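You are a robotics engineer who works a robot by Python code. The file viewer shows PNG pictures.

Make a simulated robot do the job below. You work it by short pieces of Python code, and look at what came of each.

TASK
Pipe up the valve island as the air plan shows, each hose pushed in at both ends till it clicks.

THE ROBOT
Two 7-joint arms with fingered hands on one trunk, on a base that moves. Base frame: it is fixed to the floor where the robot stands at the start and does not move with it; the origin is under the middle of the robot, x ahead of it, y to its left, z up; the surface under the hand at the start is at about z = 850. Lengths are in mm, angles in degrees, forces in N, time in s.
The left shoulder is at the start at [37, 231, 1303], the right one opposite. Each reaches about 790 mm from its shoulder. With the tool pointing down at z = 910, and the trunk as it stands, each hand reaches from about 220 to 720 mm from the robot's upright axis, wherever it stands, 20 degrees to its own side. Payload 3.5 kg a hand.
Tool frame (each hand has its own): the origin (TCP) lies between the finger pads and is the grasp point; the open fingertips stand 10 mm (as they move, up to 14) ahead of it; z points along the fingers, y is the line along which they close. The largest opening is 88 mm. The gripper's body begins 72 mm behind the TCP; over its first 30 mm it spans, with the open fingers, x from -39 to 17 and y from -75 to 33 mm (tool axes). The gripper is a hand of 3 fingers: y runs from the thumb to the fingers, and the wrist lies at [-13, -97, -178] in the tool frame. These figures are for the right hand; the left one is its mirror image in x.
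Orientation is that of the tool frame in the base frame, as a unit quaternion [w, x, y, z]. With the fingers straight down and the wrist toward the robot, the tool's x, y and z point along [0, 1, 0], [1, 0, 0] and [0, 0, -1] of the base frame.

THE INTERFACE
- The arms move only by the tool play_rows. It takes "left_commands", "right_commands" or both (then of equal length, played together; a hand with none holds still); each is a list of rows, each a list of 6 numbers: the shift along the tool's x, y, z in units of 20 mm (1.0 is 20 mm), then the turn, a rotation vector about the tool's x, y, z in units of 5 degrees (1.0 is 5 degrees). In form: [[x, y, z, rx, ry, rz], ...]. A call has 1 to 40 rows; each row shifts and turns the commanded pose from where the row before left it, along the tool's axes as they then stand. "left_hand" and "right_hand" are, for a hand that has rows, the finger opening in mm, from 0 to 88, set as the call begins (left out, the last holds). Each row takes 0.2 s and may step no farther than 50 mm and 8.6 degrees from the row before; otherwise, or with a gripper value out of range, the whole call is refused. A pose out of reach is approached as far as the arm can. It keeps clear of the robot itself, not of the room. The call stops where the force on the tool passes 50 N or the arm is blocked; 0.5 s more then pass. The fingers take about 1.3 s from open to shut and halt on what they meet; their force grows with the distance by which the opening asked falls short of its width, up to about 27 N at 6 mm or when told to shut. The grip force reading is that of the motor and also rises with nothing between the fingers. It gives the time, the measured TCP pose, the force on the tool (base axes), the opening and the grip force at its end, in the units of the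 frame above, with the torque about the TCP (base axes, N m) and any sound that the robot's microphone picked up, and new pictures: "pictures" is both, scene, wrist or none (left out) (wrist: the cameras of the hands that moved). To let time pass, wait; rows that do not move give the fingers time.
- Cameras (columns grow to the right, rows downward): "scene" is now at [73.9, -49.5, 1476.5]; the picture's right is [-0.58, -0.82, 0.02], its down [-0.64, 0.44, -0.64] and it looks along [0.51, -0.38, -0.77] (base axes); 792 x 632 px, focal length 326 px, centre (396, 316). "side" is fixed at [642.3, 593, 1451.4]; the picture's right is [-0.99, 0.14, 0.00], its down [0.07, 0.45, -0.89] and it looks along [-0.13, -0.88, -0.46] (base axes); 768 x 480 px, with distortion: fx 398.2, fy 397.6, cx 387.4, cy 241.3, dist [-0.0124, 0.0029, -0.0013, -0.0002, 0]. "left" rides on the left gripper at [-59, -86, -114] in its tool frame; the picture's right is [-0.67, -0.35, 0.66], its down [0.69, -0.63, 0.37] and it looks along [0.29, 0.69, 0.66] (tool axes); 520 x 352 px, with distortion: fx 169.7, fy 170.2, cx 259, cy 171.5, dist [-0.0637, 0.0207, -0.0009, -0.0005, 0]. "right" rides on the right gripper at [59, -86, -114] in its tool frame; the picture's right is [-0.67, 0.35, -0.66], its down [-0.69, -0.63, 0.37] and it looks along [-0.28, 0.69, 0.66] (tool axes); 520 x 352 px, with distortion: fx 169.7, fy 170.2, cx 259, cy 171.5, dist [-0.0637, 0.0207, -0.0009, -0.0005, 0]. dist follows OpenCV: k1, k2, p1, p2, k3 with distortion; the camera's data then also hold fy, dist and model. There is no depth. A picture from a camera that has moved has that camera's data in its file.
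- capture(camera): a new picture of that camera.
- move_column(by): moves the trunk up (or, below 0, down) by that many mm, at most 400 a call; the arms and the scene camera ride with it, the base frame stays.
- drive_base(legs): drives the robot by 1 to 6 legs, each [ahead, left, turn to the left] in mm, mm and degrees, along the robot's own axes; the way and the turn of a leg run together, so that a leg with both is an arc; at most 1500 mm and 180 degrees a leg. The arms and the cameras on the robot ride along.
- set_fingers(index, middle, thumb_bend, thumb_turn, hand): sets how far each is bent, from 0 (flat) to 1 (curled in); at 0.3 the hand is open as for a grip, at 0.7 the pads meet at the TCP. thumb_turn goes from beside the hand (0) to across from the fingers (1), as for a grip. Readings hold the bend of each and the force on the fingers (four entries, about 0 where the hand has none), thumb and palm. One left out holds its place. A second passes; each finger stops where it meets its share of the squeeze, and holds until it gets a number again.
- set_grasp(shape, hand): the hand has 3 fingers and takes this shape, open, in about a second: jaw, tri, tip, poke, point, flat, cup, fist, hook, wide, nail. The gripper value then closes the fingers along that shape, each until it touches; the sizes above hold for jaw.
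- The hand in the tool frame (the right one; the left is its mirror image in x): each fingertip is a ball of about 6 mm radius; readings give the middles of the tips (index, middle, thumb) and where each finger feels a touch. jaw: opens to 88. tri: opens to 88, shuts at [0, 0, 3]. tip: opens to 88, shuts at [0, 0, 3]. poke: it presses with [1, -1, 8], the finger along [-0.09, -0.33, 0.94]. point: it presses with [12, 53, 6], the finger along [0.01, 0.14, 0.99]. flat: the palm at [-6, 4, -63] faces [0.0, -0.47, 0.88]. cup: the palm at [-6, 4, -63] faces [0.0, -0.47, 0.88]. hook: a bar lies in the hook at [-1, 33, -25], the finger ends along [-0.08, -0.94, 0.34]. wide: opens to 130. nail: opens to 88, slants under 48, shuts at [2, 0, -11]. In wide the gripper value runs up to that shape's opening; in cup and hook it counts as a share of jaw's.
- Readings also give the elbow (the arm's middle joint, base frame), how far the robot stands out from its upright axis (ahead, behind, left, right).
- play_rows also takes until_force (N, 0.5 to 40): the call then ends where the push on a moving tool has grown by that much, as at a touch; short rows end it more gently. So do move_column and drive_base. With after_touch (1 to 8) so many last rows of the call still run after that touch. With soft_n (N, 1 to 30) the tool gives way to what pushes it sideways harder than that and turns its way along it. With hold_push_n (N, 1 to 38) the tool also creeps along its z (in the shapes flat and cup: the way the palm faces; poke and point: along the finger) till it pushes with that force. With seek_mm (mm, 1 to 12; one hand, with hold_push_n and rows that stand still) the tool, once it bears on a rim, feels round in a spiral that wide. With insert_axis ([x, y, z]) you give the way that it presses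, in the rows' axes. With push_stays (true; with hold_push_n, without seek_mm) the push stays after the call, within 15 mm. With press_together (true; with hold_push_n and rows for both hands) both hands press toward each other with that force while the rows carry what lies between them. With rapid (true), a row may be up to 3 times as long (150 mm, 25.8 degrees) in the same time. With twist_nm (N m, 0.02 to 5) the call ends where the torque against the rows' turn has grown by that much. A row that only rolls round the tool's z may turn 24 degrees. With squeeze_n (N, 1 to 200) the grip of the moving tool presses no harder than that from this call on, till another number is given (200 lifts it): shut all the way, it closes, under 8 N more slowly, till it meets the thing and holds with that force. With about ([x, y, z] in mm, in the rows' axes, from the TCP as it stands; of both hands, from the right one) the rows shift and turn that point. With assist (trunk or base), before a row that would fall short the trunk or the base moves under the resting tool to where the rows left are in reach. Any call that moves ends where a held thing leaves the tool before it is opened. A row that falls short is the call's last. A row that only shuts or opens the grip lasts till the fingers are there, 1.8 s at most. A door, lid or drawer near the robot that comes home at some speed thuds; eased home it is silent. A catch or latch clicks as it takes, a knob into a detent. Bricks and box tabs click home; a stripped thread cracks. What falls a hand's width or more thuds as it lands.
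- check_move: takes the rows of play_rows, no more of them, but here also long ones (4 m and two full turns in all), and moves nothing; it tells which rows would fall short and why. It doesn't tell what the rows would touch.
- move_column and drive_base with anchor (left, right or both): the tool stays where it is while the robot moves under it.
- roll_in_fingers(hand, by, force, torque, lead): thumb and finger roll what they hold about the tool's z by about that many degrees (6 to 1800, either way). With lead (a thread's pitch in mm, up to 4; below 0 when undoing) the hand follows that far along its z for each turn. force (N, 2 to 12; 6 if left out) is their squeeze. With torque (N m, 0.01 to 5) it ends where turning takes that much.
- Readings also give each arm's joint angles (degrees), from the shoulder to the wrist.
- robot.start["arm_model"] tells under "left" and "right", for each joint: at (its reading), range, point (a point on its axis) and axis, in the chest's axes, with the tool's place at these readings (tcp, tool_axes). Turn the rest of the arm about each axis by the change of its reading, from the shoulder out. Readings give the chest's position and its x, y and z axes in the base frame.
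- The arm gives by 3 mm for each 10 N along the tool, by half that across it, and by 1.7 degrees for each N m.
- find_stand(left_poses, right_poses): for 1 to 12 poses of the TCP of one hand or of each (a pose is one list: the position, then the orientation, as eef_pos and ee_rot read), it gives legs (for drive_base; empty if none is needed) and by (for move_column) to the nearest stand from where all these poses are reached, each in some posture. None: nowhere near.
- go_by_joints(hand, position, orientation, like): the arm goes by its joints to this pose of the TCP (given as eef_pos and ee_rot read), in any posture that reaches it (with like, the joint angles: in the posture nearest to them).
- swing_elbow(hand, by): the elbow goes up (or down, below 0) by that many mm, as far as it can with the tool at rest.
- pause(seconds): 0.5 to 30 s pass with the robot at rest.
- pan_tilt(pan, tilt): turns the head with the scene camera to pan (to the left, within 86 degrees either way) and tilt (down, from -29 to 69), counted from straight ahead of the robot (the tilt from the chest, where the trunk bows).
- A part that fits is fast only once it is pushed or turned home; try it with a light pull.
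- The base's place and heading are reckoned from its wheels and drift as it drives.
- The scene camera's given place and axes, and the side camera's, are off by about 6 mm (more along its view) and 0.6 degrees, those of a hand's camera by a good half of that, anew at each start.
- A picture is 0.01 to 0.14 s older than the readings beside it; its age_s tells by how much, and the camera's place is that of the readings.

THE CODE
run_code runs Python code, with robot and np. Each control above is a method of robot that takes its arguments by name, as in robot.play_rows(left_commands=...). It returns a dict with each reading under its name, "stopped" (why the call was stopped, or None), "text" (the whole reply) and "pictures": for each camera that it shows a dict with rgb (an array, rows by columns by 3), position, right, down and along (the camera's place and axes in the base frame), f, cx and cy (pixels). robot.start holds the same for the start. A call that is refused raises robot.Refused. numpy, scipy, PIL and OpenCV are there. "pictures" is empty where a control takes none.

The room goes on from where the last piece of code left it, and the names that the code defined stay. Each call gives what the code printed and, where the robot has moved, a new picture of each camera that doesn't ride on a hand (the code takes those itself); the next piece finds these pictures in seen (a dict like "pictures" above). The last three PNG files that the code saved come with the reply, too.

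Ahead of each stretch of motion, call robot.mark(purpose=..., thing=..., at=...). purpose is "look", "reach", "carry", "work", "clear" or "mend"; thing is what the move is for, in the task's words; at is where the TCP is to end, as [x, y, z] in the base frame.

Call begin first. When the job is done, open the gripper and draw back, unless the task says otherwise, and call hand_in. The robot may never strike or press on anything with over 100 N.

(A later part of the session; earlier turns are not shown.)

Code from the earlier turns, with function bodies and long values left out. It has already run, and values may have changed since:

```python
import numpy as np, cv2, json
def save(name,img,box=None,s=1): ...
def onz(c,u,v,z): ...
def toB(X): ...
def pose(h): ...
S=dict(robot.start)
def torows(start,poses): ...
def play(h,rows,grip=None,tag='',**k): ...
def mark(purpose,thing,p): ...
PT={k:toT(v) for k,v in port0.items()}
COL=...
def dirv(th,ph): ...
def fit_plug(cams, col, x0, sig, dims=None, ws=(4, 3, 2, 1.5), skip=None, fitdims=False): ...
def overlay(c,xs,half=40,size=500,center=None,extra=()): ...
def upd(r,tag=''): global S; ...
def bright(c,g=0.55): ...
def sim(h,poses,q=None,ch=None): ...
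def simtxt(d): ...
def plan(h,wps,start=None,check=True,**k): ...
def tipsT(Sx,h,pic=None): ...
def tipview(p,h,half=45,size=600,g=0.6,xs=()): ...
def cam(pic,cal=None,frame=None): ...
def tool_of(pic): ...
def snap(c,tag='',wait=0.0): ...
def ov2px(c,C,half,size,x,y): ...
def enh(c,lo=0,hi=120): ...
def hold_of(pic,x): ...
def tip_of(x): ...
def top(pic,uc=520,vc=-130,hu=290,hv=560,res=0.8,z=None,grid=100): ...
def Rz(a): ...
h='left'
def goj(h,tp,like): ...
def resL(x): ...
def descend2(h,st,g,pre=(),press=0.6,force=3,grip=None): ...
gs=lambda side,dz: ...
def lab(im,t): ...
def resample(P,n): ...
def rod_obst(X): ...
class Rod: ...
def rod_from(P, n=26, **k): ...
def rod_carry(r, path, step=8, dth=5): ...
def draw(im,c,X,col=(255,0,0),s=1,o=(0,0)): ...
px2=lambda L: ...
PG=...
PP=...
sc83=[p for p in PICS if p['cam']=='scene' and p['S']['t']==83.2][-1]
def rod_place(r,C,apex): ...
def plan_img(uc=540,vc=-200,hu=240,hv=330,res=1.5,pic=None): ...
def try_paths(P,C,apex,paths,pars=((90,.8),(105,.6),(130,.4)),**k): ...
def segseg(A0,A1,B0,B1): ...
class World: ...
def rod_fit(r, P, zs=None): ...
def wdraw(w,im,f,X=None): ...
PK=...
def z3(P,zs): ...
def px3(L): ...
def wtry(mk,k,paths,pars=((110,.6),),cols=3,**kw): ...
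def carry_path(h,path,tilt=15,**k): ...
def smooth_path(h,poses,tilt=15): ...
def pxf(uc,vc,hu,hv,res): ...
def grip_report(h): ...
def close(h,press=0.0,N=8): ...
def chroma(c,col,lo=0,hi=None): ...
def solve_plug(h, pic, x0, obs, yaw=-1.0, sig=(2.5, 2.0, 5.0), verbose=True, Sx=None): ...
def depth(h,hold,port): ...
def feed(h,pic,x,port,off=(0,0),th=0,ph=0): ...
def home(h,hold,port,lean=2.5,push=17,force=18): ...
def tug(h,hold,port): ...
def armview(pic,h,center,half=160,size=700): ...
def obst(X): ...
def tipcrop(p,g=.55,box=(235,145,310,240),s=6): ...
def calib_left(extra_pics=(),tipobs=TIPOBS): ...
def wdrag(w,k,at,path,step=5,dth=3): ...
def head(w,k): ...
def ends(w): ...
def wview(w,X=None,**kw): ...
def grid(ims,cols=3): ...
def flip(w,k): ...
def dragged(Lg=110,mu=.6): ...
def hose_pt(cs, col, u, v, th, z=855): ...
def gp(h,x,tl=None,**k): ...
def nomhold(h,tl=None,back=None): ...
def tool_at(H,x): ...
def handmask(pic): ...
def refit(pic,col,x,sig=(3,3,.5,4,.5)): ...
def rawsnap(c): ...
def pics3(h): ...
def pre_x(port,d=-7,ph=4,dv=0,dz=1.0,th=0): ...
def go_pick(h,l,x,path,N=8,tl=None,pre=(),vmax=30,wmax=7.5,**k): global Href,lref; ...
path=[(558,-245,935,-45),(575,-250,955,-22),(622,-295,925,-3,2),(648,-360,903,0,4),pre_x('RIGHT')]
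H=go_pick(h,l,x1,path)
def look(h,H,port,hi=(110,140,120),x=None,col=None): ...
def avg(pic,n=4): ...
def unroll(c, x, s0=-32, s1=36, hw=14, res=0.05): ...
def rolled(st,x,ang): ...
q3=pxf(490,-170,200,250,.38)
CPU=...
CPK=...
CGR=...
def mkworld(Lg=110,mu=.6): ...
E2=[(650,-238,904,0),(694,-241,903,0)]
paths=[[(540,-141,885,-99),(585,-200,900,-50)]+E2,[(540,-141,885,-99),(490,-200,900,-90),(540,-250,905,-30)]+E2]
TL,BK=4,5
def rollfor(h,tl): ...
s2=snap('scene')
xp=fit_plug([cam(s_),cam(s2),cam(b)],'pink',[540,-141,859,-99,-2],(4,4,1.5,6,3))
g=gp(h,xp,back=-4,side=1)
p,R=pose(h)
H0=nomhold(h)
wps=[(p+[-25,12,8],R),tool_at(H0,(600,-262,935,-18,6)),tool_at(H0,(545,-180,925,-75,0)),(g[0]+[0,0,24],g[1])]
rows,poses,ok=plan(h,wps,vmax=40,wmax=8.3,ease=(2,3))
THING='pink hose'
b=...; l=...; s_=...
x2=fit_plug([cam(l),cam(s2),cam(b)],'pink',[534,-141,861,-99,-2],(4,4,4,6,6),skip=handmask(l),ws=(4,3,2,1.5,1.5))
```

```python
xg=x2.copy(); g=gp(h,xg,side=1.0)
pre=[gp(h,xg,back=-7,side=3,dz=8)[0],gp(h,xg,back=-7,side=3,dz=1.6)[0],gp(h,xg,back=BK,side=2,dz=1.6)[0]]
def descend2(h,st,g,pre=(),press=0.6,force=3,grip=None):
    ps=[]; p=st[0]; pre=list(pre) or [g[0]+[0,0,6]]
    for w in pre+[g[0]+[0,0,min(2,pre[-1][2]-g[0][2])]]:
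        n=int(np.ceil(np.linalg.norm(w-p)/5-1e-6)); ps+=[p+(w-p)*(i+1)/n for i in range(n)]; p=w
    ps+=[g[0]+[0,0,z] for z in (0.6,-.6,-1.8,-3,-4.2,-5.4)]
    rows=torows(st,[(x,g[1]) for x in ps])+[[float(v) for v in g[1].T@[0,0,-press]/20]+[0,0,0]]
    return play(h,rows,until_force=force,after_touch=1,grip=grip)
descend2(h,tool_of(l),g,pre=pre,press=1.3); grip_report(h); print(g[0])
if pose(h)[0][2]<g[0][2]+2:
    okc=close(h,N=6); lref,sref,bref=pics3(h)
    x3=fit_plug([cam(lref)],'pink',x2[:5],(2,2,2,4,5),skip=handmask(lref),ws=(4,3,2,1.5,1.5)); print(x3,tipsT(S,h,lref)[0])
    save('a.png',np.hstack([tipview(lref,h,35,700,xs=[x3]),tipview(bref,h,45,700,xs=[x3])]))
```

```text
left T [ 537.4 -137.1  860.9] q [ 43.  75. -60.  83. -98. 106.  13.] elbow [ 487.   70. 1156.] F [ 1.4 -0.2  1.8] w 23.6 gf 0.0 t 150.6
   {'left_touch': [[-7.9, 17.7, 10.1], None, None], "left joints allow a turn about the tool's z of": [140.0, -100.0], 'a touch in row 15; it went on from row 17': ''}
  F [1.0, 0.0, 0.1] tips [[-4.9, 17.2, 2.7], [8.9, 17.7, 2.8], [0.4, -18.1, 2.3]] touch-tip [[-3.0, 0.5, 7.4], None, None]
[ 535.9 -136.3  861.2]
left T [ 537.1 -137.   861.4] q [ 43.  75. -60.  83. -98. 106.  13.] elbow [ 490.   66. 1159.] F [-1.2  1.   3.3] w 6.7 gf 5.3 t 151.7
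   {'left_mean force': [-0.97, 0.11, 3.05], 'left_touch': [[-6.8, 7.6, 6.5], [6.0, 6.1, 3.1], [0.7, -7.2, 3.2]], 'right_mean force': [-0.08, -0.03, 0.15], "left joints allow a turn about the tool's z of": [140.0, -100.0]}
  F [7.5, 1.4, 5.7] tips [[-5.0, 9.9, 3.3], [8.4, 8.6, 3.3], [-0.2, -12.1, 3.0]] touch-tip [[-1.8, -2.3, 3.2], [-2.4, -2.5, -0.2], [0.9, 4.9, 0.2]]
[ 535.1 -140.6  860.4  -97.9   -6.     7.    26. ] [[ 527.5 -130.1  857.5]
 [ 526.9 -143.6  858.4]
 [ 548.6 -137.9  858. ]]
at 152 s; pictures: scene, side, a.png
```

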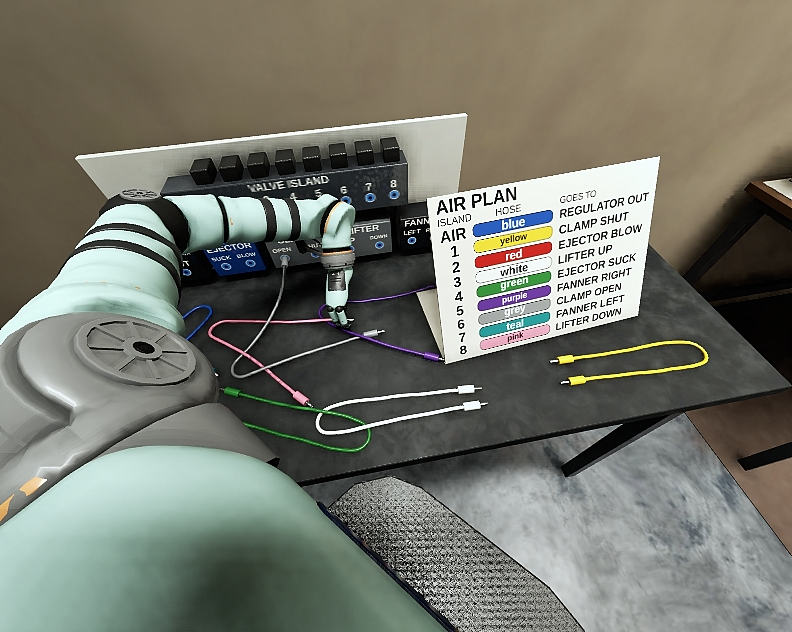

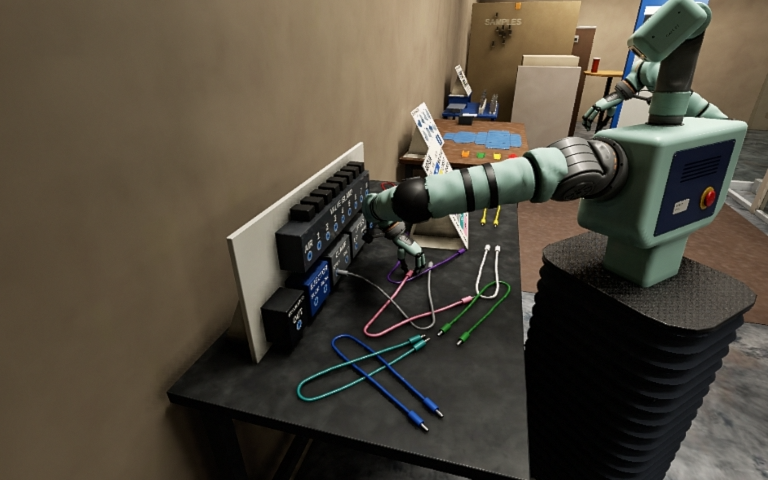

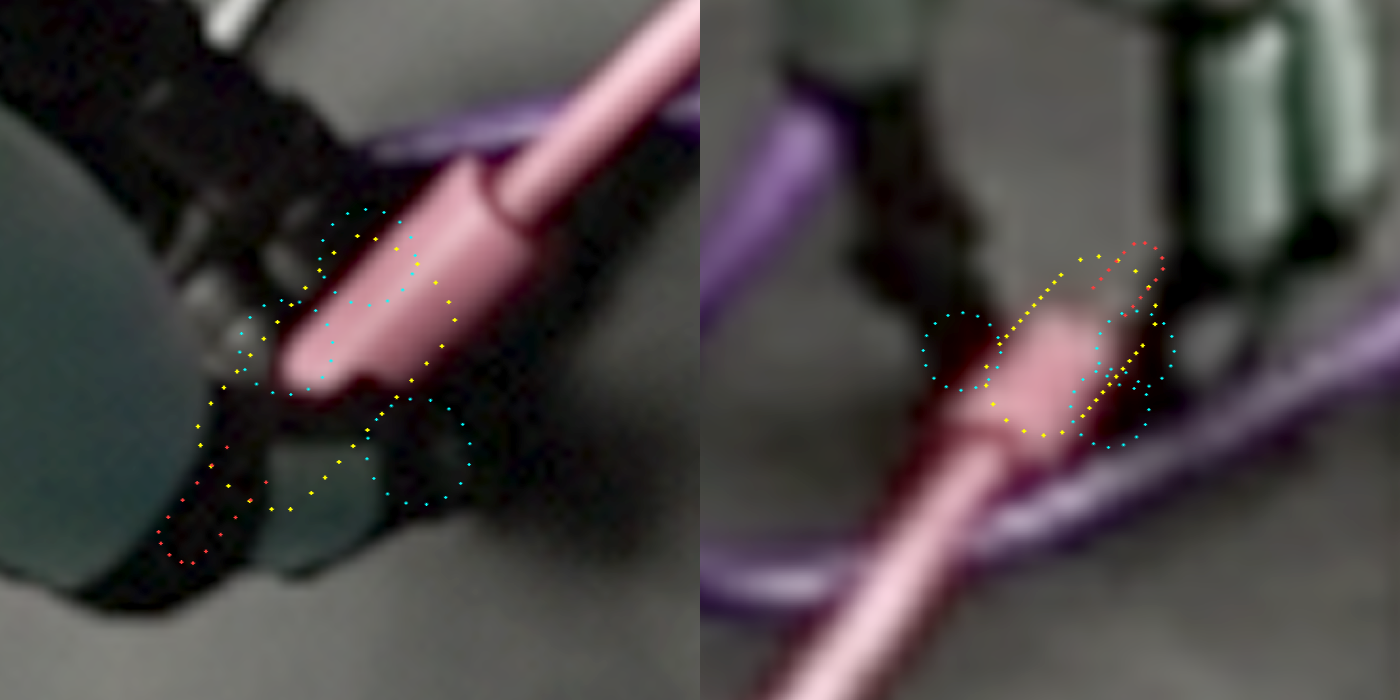

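```python
cl=cam(lref); P_=ov2px(cl,tool_of(lref)[0],35,700,512,192); A_=onz(cl,*P_,860); x3=np.r_[A_+13*dirv(-99,-3),-99,-3]; print(x3)
x3=fit_plug([cl,cam(bref)],'pink',x3,(3,3,2,4,5),skip=handmask(lref),ws=(3,2,1.5,1.5)); print(x3,hold_of(lref,x3))
save('a.png',np.hstack([tipview(lref,h,35,700,xs=[x3]),tipview(bref,h,45,700,xs=[x3])]))
```

```text
[ 537.4 -125.9  859.3  -99.    -3. ]
[ 537.6 -124.1  861.  -100.6   -0.2    7.    26. ] {'C': array([-12.1,   0.7,  -0.7]), 'a': array([1. , 0. , 0.1])}
at 152 s; pictures: a.png
```

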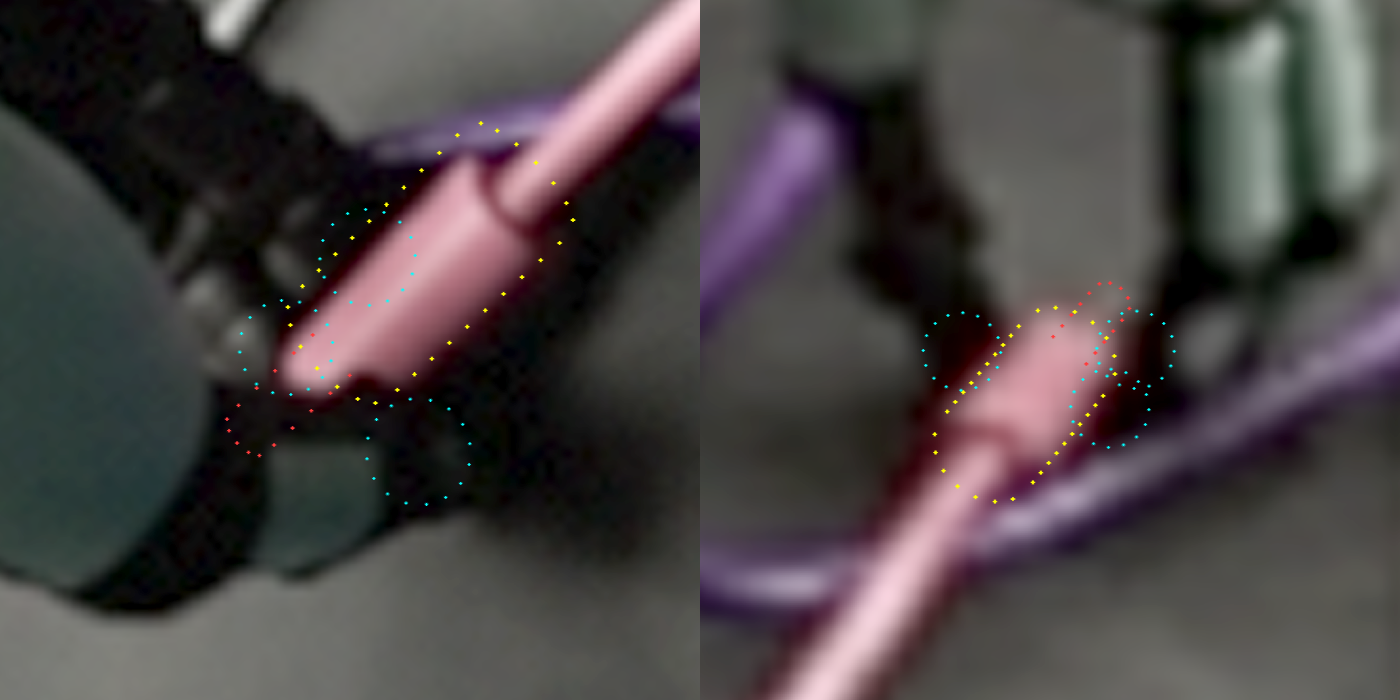

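```python
st=tool_of(lref); a_=dirv(-98,0); p1=st[0]+30*a_+[10,0,0]
mark('mend',THING,p1)
rows,poses,ok=plan(h,[(st[0]+4*a_+[0,0,6],st[1]),(p1-4*a_+[0,0,6],st[1]),(p1+[0,0,1.2],st[1])],start=st,vmax=10,ease=(1.5,1.5),blend=.6,check=False)
r=play(h,rows); grip_report(h)
r=play(h,[[0]*6]*2,grip=23)
l,s_,b=pics3(h); cl=cam(l)
x3=fit_plug([cl,cam(b)],'pink',np.r_[tool_of(l)[0][:2]-8*a_[:2],858.5,-98,-2],(4,4,1.5,5,4),skip=handmask(l),ws=(4,3,2,1.5)); print(x3,hold_of(l,x3))
save('a.png',np.hstack([tipview(l,h,35,700,xs=[x3]),tipview(b,h,45,700,xs=[x3])]))
```

```text
5 rows;  | err 0.000 arm 39(row 4) hand 21 self 279 limit 55 q4min 78 q6min 106 dq 1 end [47, 70, -61, 79, -100, 108, 14] (21, 'island', 0)
left T [ 541.5 -166.3  860.8] q [  46.   70.  -61.   79. -100.  108.   13.] elbow [ 495.   44. 1152.] F [ 0.7  0.5 -1.2] w 7.0 gf 6.7 t 153.4
   {'left_touch': [[-4.5, 6.1, 4.4], [6.5, 4.6, 3.6], [0.4, -7.8, 3.2]], "left joints allow a turn about the tool's z of": [150.0, -100.0]}
  F [4.9, 2.0, 6.5] tips [[-5.0, 9.9, 3.3], [9.9, 7.4, 3.4], [-0.2, -12.1, 3.0]] touch-tip [[0.5, -3.8, 1.1], [-3.4, -2.8, 0.2], [0.6, 4.3, 0.2]]
left T [ 541.4 -166.5  861. ] q [  46.   70.  -61.   79. -100.  108.   13.] elbow [ 495.   44. 1152.] F [-1.4  0.7 -0.3] w 20.0 gf 0.1 t 155.0
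   {'left_mean force': [-0.06, 0.05, -0.08], 'right_mean force': [-0.03, 0.02, -0.15], "left joints allow a turn about the tool's z of": [150.0, -100.0]}
[ 543.4 -157.1  858.8  -98.6   -5.6    7.    26. ] {'C': array([-9.2, -0.3,  1.5]), 'a': array([1. , 0. , 0.2])}
at 155 s; pictures: scene, side, a.png
```

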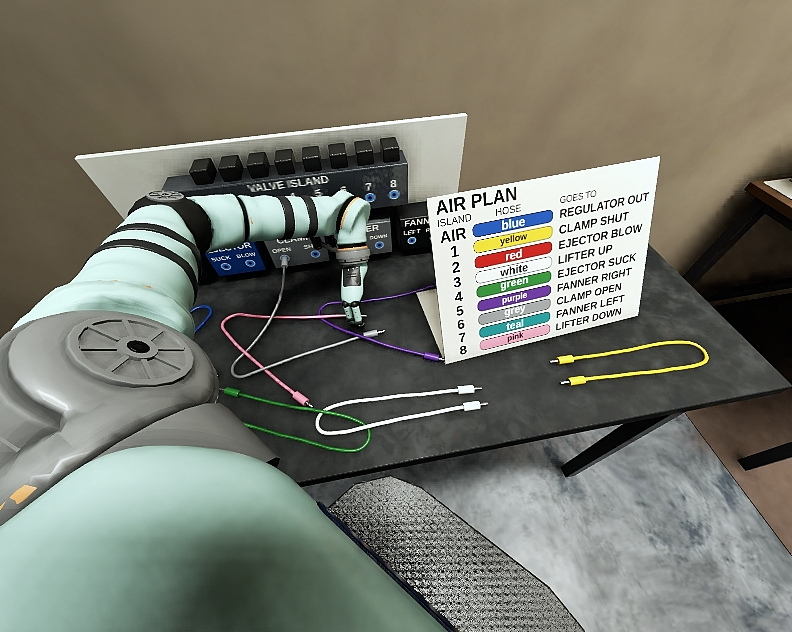

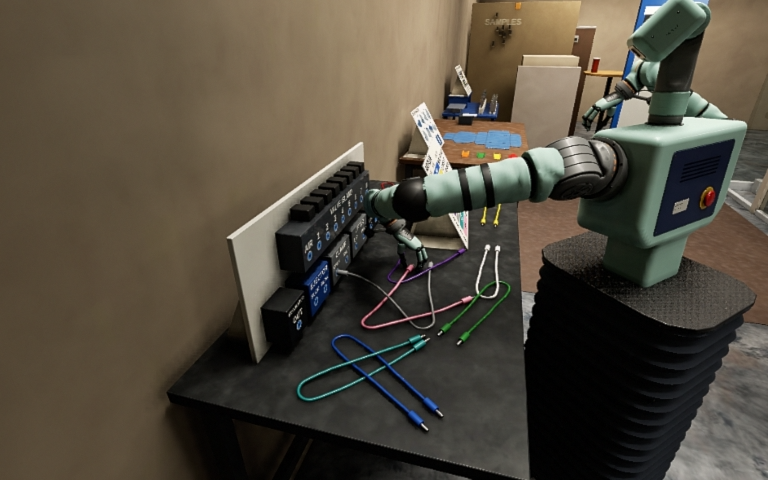

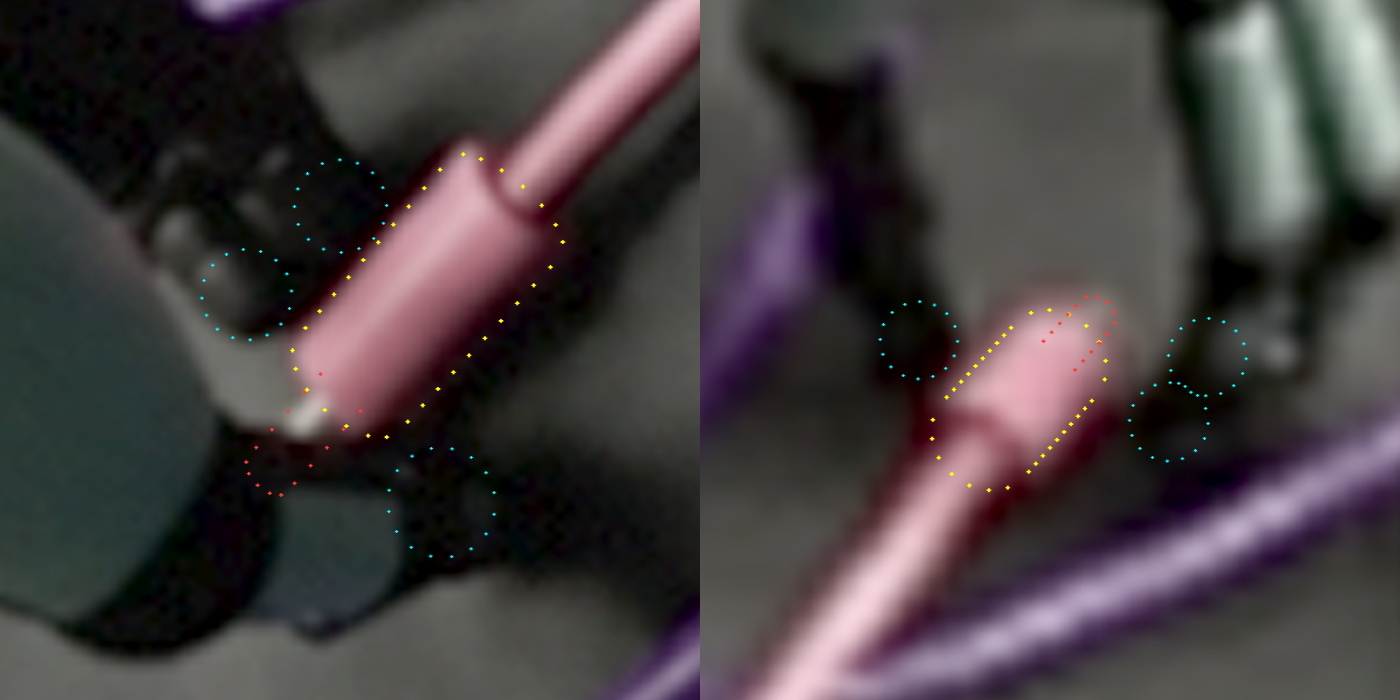

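```python
import inspect
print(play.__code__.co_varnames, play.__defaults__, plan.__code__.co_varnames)
print(x3, pose(h)[0], S['left_joint angles'], S['left_fingertips'], S['left_ft_force'])
l,s_,b=pics3(h)
save('a.png',np.hstack([overlay(enh(cam(l),0,110),[x3],35,700),overlay(enh(cam(s_),0,140),[x3],45,700)]))
save('b.png',top(s_,520,-130,290,420,0.7))
save('c.png',bright(cam(s_),.7)['rgb'] if isinstance(bright(cam(s_),.7),dict) else bright(cam(s_),.7))
```

```text
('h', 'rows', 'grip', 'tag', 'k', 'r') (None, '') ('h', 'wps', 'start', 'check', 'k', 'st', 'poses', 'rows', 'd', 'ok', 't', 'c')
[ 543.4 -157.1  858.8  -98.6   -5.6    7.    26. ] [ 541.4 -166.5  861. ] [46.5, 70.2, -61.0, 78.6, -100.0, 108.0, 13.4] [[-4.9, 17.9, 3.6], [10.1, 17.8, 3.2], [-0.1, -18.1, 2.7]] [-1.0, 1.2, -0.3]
at 155 s; pictures: a.png, b.png, c.png
```

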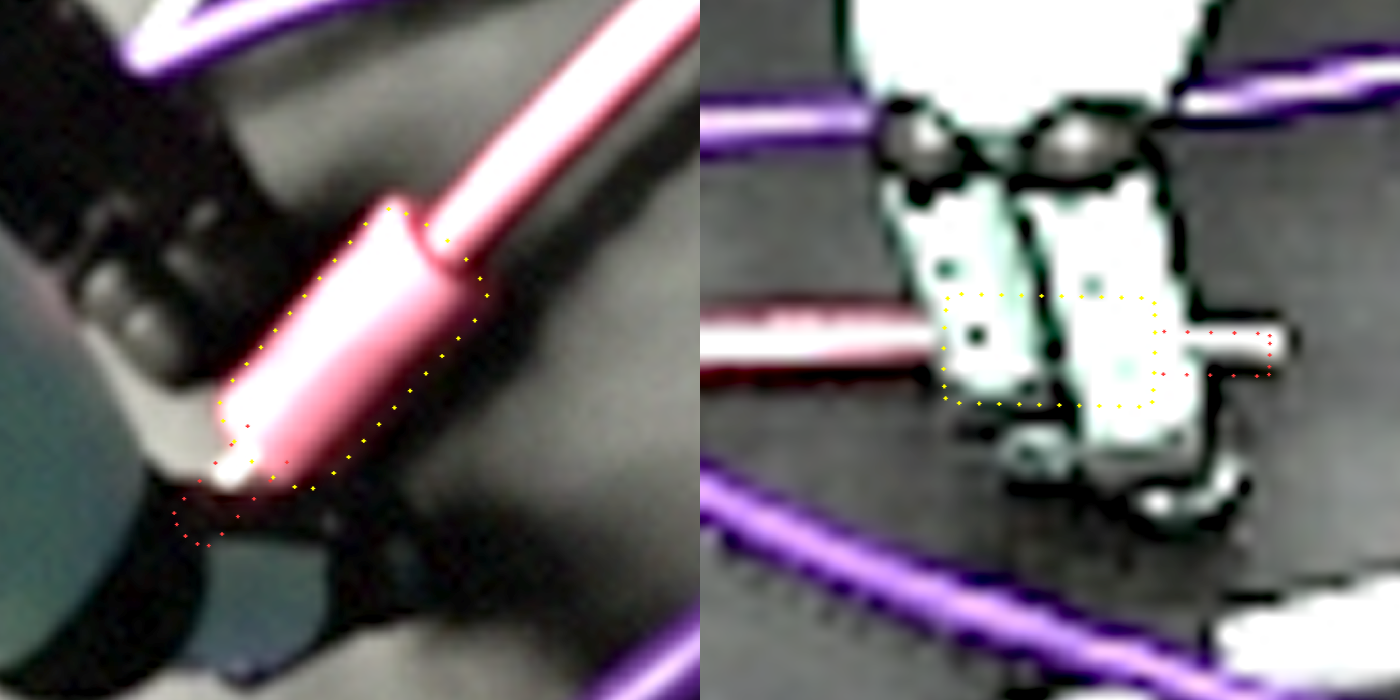

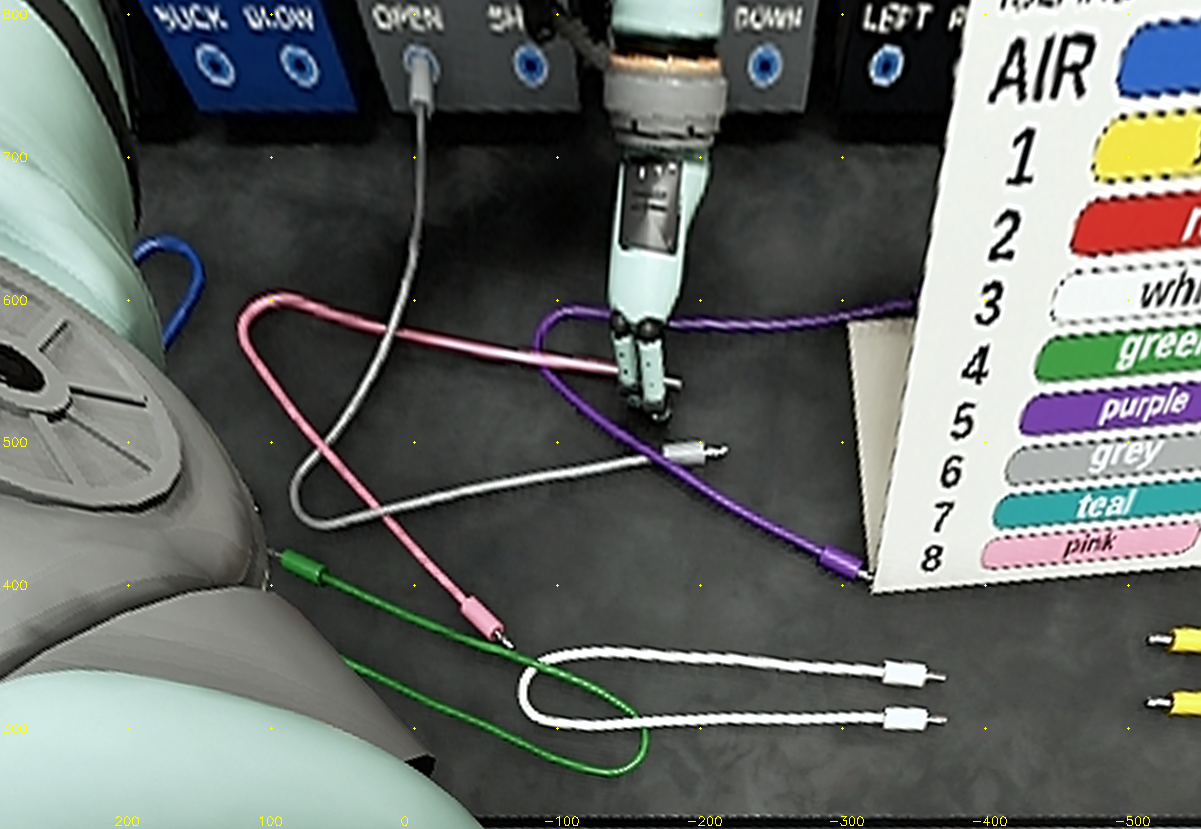

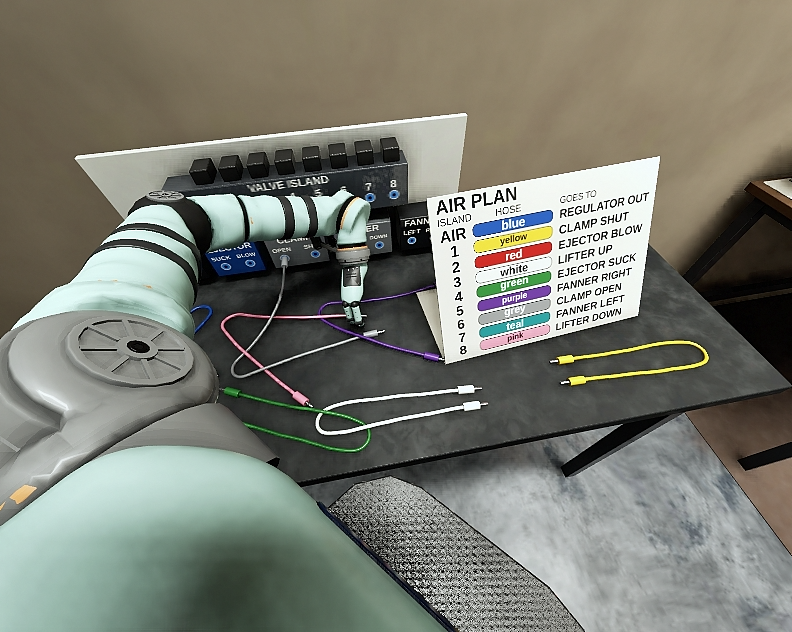

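```python
x3r=refit(l,COL['pink'],np.r_[x3[:2],858.5,x3[3],-2],sig=(2,2,.7,3,2)); print(np.round(x3r,1))
xx=np.r_[x3[:2],858,x3[3],0]
g=gp(h,xx); st=tool_of(l); print(g[0].round(1),st[0].round(1),(st[1].T@(g[0]-st[0])).round(1), np.degrees(np.arccos((np.trace(st[1].T@g[1])-1)/2)).round(1))
H=nomhold(h); 
path=[(585,-200,895,-50,2),(645,-237,902,2,5),pre_x('DOWN',th=4,ph=7,dv=2,dz=-.5)]
rows,poses,ok=plan(h,[(g[0]+[0,0,14],g[1])]+[tool_at(H,w) for w in path],start=(g[0]+[0,0,-.5],g[1]),check=False,vmax=30,wmax=8,ease=(3,2.5),blend=0.8)
print(len(rows),ok)
for p in poses: print(p[0].round(0),end=' ')
print(simtxt(sim(h,poses)))
```

```text
Traceback (most recent call last):
  File "code134", line 1, in <module>
    x3r=refit(l,COL['pink'],np.r_[x3[:2],858.5,x3[3],-2],sig=(2,2,.7,3,2)); print(np.round(x3r,1))
  File "code118", line 11, in refit
    def refit(pic,col,x,sig=(3,3,.5,4,.5)): return fit_plug([cam(pic)],col,x[:5],sig,skip=handmask(pic),ws=(4,3,2,2,1.5))
                                                   ~~~~~~~~^^^^^^^^^^^^^^^^^^^^^^^^^^^^^^^^^^^^^^^^^^^^^^^^^^^^^^^^^^^^^^
KeyError: None
at 155 s; pictures: none, as the robot has not moved
```

```python
x3r=refit(l,'pink',np.r_[x3[:2],858.5,x3[3],-2],sig=(2,2,.7,3,2)); print(np.round(x3r,1))
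xx=np.r_[x3[:2],858,x3[3],0]
g=gp(h,xx); st=tool_of(l); print(g[0].round(1),st[0].round(1),(st[1].T@(g[0]-st[0])).round(1), np.degrees(np.arccos((np.trace(st[1].T@g[1])-1)/2)).round(1))
H=nomhold(h); 
path=[(585,-200,895,-50,2),(645,-237,902,2,5),pre_x('DOWN',th=4,ph=7,dv=2,dz=-.5)]
rows,poses,ok=plan(h,[(g[0]+[0,0,14],g[1])]+[tool_at(H,w) for w in path],start=(g[0]+[0,0,-.5],g[1]),check=False,vmax=30,wmax=8,ease=(3,2.5),blend=0.8)
print(len(rows),ok)
for p in poses: print(p[0].round(0),end=' ')
print(simtxt(sim(h,poses)))
```

```text
[ 525.9 -166.5  840.2  -96.5   -2.9    7.    26. ]
[ 543.4 -151.8  861.2] [ 541.9 -166.1  860.9] [-14.2   0.5  -1.1] 0.7
16 rows;  | err 0.000 arm 27(row 4) hand 5 self 285 limit 37 q4min 80 q6min 48 dq 12 end [33, 73, -38, 86, -106, 49, 134] (5, 'island', 0)
16 True
[ 544. -153.  865.] [ 547. -157.  874.] [ 553. -163.  880.] [ 559. -170.  884.] [ 565. -177.  888.] [ 571. -184.  892.] [ 577. -192.  895.] [ 584. -198.  898.] [ 593. -205.  899.] [ 602. -211.  900.] [ 611. -217.  901.] [ 619. -224.  902.] [ 629. -230.  903.] [ 645. -237.  903.] [ 662. -241.  902.] [ 668. -242.  901.] err 0.000 arm 27(row 4) hand 5 self 285 limit 37 q4min 80 q6min 48 dq 12 end [33, 73, -38, 86, -106, 49, 134]
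at 155 s; pictures: none, as the robot has not moved
```

```python
mark('reach','pink hose',g[0])
descend2(h,st,g,pre=[st[0]+(g[0]-st[0])*.3+[0,0,1.8], g[0]+[0,0,2]],press=1.5); grip_report(h); print(pose(h)[0]-g[0], S['left_ft_force'])
l,s_,b=pics3(h)
save('a.png',np.hstack([overlay(enh(cam(l),0,110),[xx],35,700),overlay(enh(cam(s_),0,140),[xx],45,700)]))
```

```text
left T [ 544.9 -152.   860.3] q [ 45.  72. -61.  80. -99. 107.  12.] elbow [ 493.   54. 1153.] F [-0.5  0.9  2.5] w 21.2 gf 0.0 t 157.7
   {'left_touch': [[-8.6, 18.0, 10.3], None, None], "left joints allow a turn about the tool's z of": [150.0, -100.0], 'a touch in row 9; it went on from row 11': ''}
  F [2.7, 0.0, 0.0] tips [[-4.7, 16.7, 2.7], [10.1, 17.8, 3.2], [-0.1, -18.1, 2.7]] touch-tip [[-3.9, 1.3, 7.6], None, None]
[ 1.5 -0.2 -0.9] [-0.1, 1.0, 2.5]
at 158 s; pictures: scene, side, a.png
```

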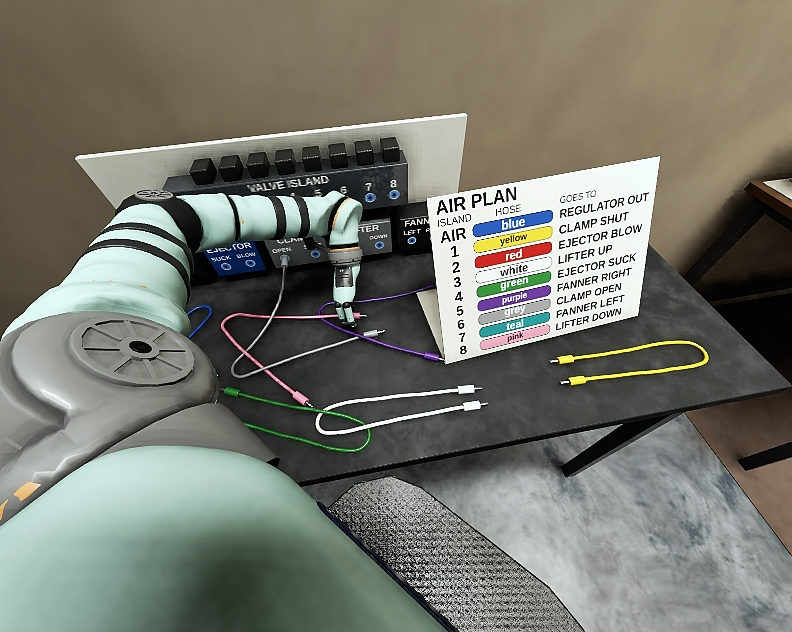

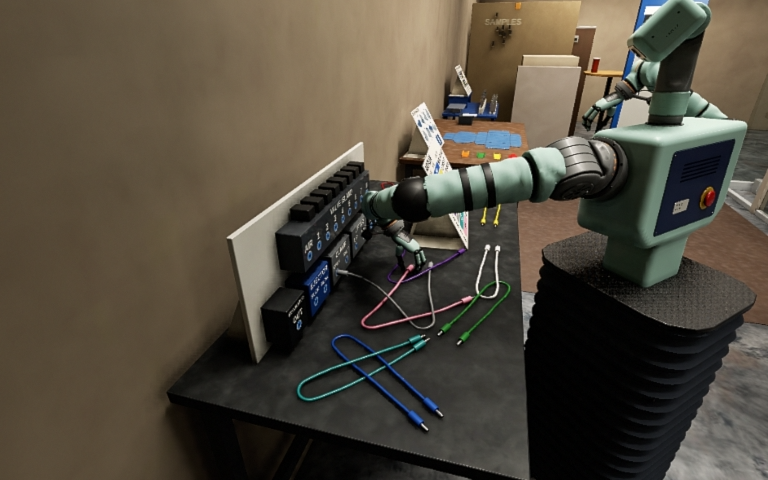

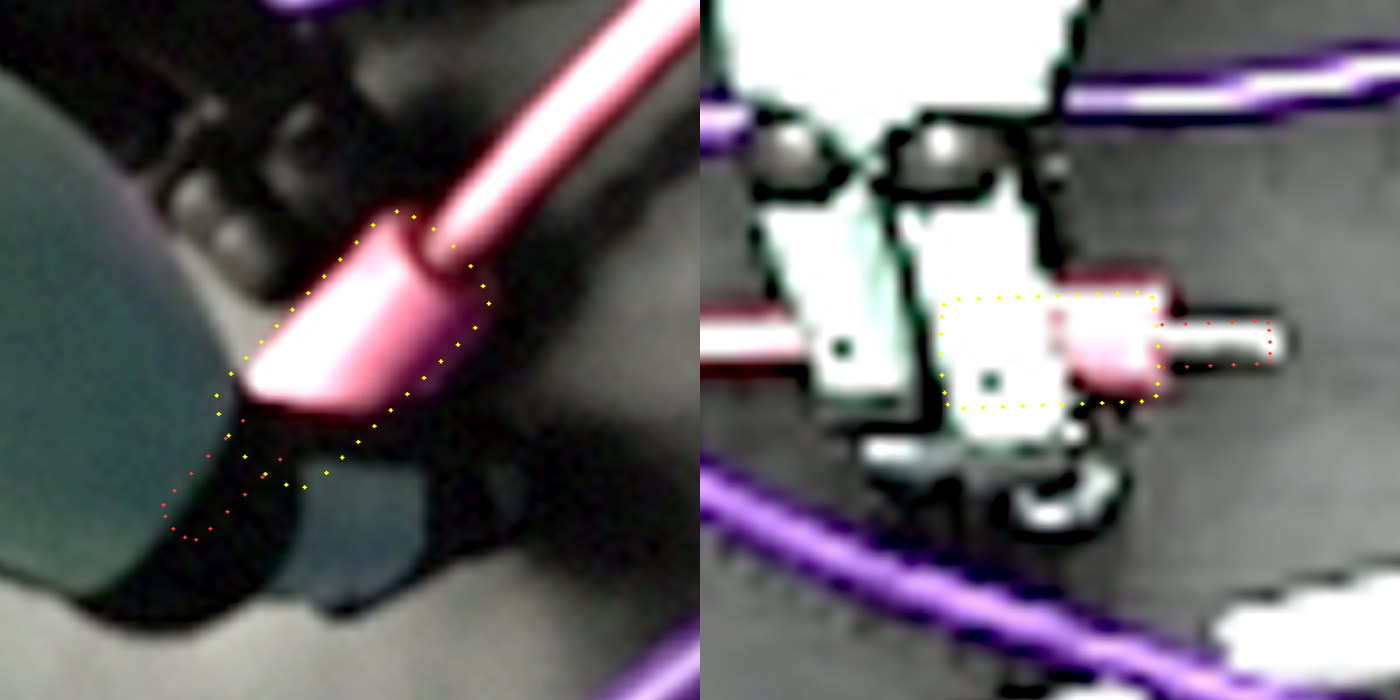

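```python
def close2(h,d=(0,0,0),N=6,n=2):
    R=pose(h)[1]; r=play(h,[[float(v) for v in R.T@np.array(d,float)/20]+[0,0,0]]+[[0]*6]*n,grip=0,squeeze_n=N); f=S[h+'_finger forces']; grip_report(h); tp=np.array(S[h+'_fingertips'])
    return 18<(0.64*tp[0,1]+.36*tp[1,1]-tp[2,1])<26 and f[4]>0.8
st2=(g[0]+[0,-1,-1.5],g[1])
rows,poses,ok=plan(h,[(g[0]+[0,0,14],g[1])]+[tool_at(H,w) for w in path],start=st2,check=False,vmax=30,wmax=12,ease=(3,2.5),blend=0.8)
print(len(rows),ok)
if ok and close2(h,(-1.5,-1.2,-1.3),6):
    lref=rawsnap(h); Href=H
    robot.mark(purpose='carry',thing=THING,at=[round(float(v),1) for v in toB(poses[-1][0])])
    r=play(h,rows,rapid=True); grip_report(h)
    l,s_,b=pics3(h); x0=look(h,H,'DOWN')
else: print('not gripped')
```

```text
12 rows;  | err 0.000 arm 27(row 3) hand 5 self 286 limit 37 q4min 79 q6min 48 dq 17 end [33, 73, -38, 85, -106, 49, 134] (5, 'island', 0)
12 True
left T [ 541.8 -152.5  860.3] q [ 45.  72. -61.  80. -99. 107.  12.] elbow [ 490.   58. 1151.] F [-0.4  0.2  5.5] w 8.7 gf 5.8 t 158.7
   {'left_mean force': [-0.53, 1.05, 6.44], 'left_touch': [[-8.2, 11.1, 8.2], [9.1, 6.9, 2.9], [-0.4, -7.1, 2.4]], 'right_mean force': [-0.46, 0.0, -0.36], "left joints allow a turn about the tool's z of": [150.0, -100.0]}
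  F [7.4, 2.3, 5.0] tips [[-5.0, 10.5, 3.6], [10.0, 10.9, 2.0], [0.3, -11.3, 2.8]] touch-tip [[-3.2, 0.6, 4.6], [-0.9, -4.0, 0.9], [-0.7, 4.2, -0.4]]
left T [ 668.1 -242.8  900.4] q [  33.   73.  -39.   86. -105.   47.  134.] elbow [ 478.   88. 1140.] F [-0.3 -0.3  0.4] w 8.8 gf 6.0 t 161.4
   {'left_touch': [[-5.0, 6.3, 2.2], [8.6, 8.2, 3.9], [-1.2, -6.4, 1.7]], "left joints allow a turn about the tool's z of": [280.0, -30.0]}
  F [3.8, 3.2, 6.6] tips [[-5.4, 10.2, 3.1], [9.6, 11.9, 3.3], [-0.9, -12.1, 2.9]] touch-tip [[0.4, -3.9, -0.9], [-1.0, -3.7, 0.6], [-0.3, 5.7, -1.2]]
nominal [ 673.7 -242.2  898.1    4.3    7. ] tip [-6.5  0.9 -1.4]
at 162 s; pictures: scene, side, a.png, b.png
```

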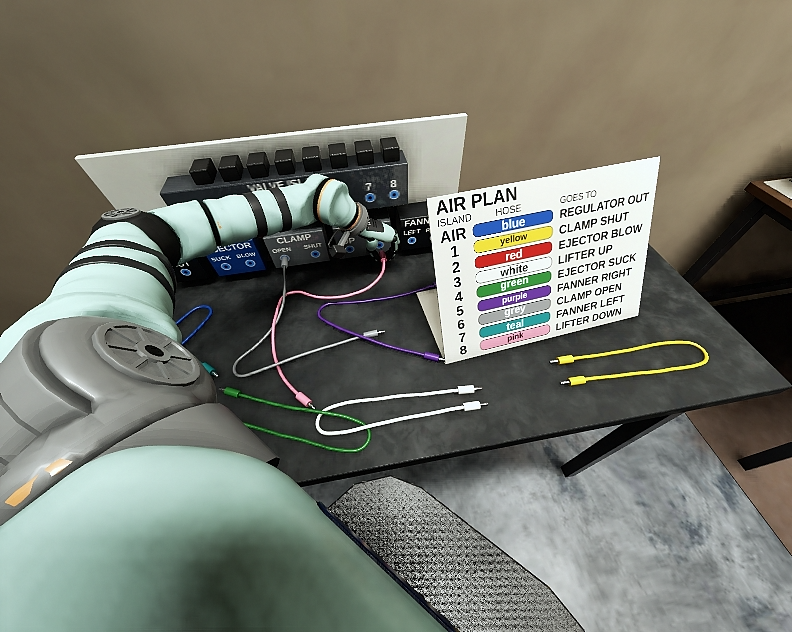

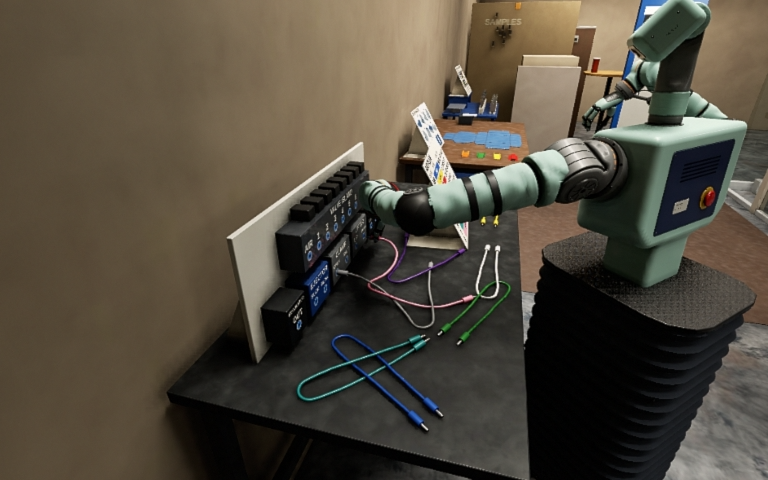

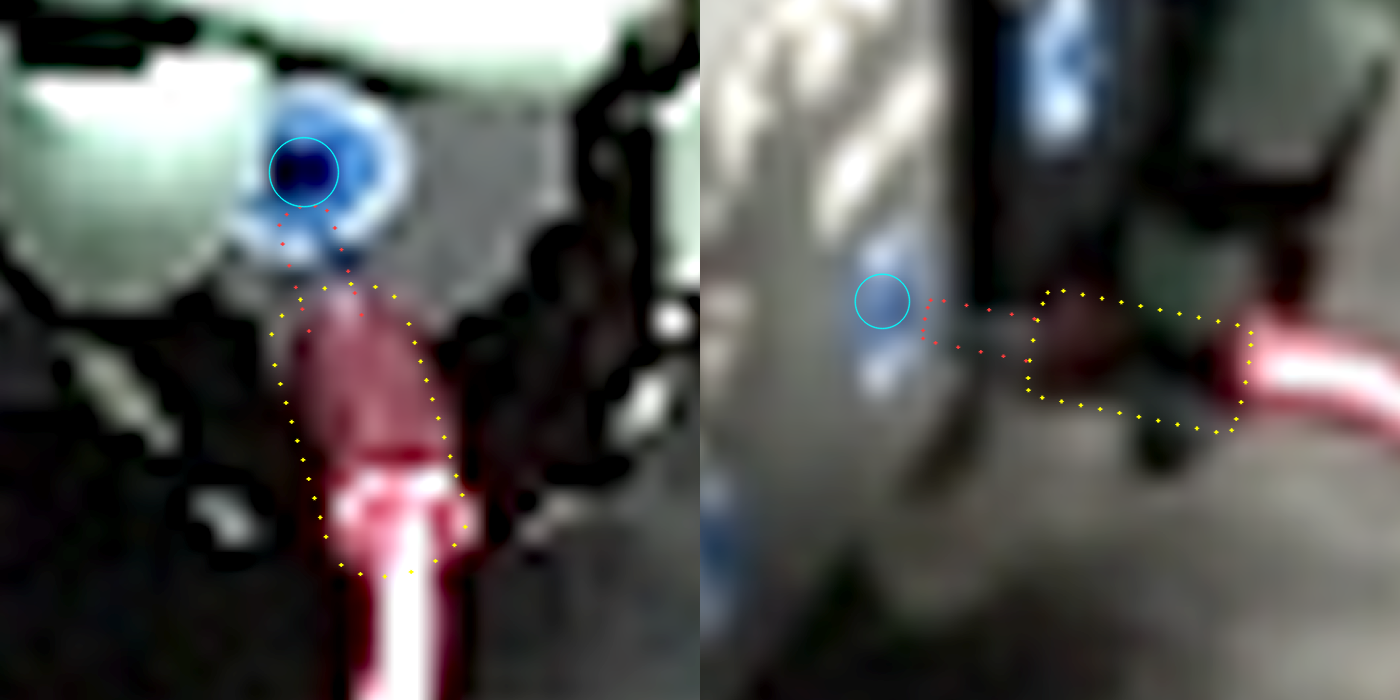

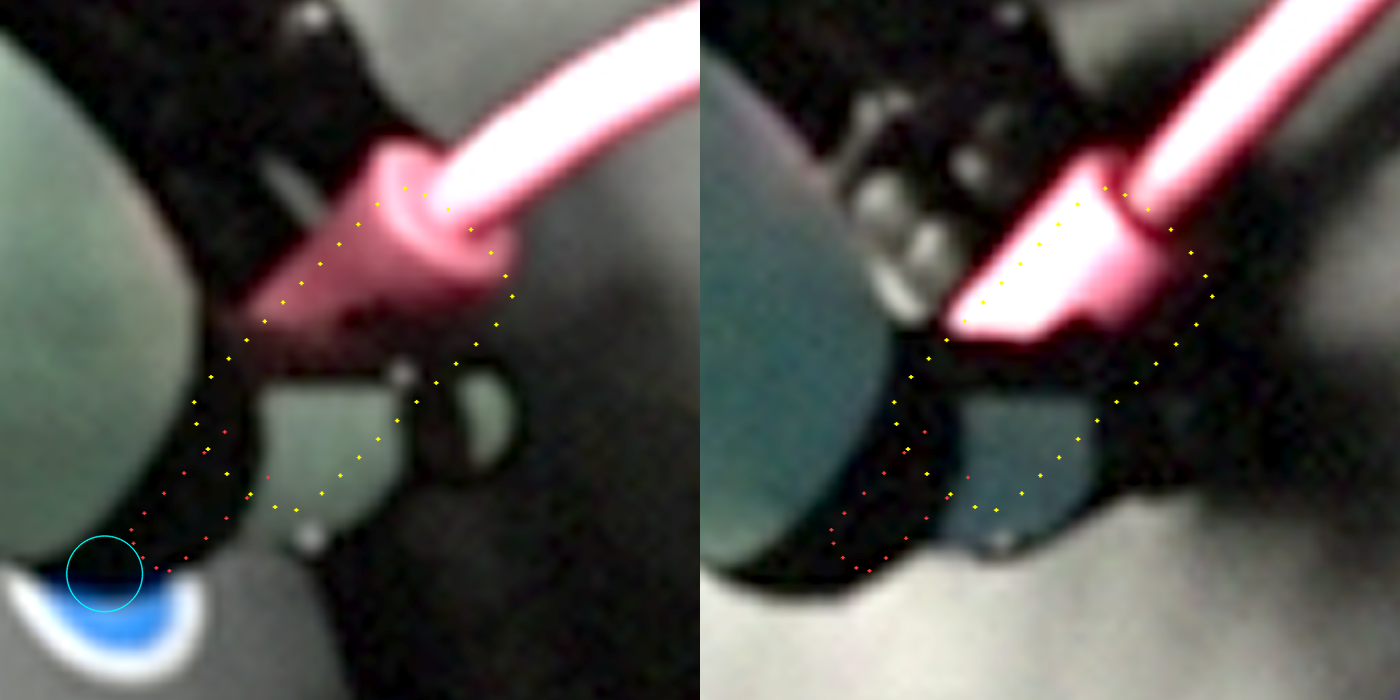

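```python
xf=refit(l,'pink',x0,sig=(3,2,2,4,4)); print(np.round(xf,1),(tip_of(xf)-PT['DOWN']).round(1))
ex=[(PT['DOWN'],3.5)]
c1=cam(s_); 
save('a.png',np.hstack([overlay(enh(c1,10,110),[],25,700,center=x0[:3]+[15,0,0],extra=ex),overlay(enh(c1,0,255),[xf],25,700,center=x0[:3]+[15,0,0],extra=ex)]))
save('b.png',np.hstack([overlay(enh(cam(b),10,80),[],30,700,center=x0[:3]+[12,0,0],extra=ex),overlay(enh(cam(l),0,110),[xf],30,700,center=x0[:3],extra=ex)]))
```

```text
[ 671.9 -245.6  898.6    4.7    6.8    7.    26. ] [-8.3 -2.4 -0.9]
at 162 s; pictures: a.png, b.png
```

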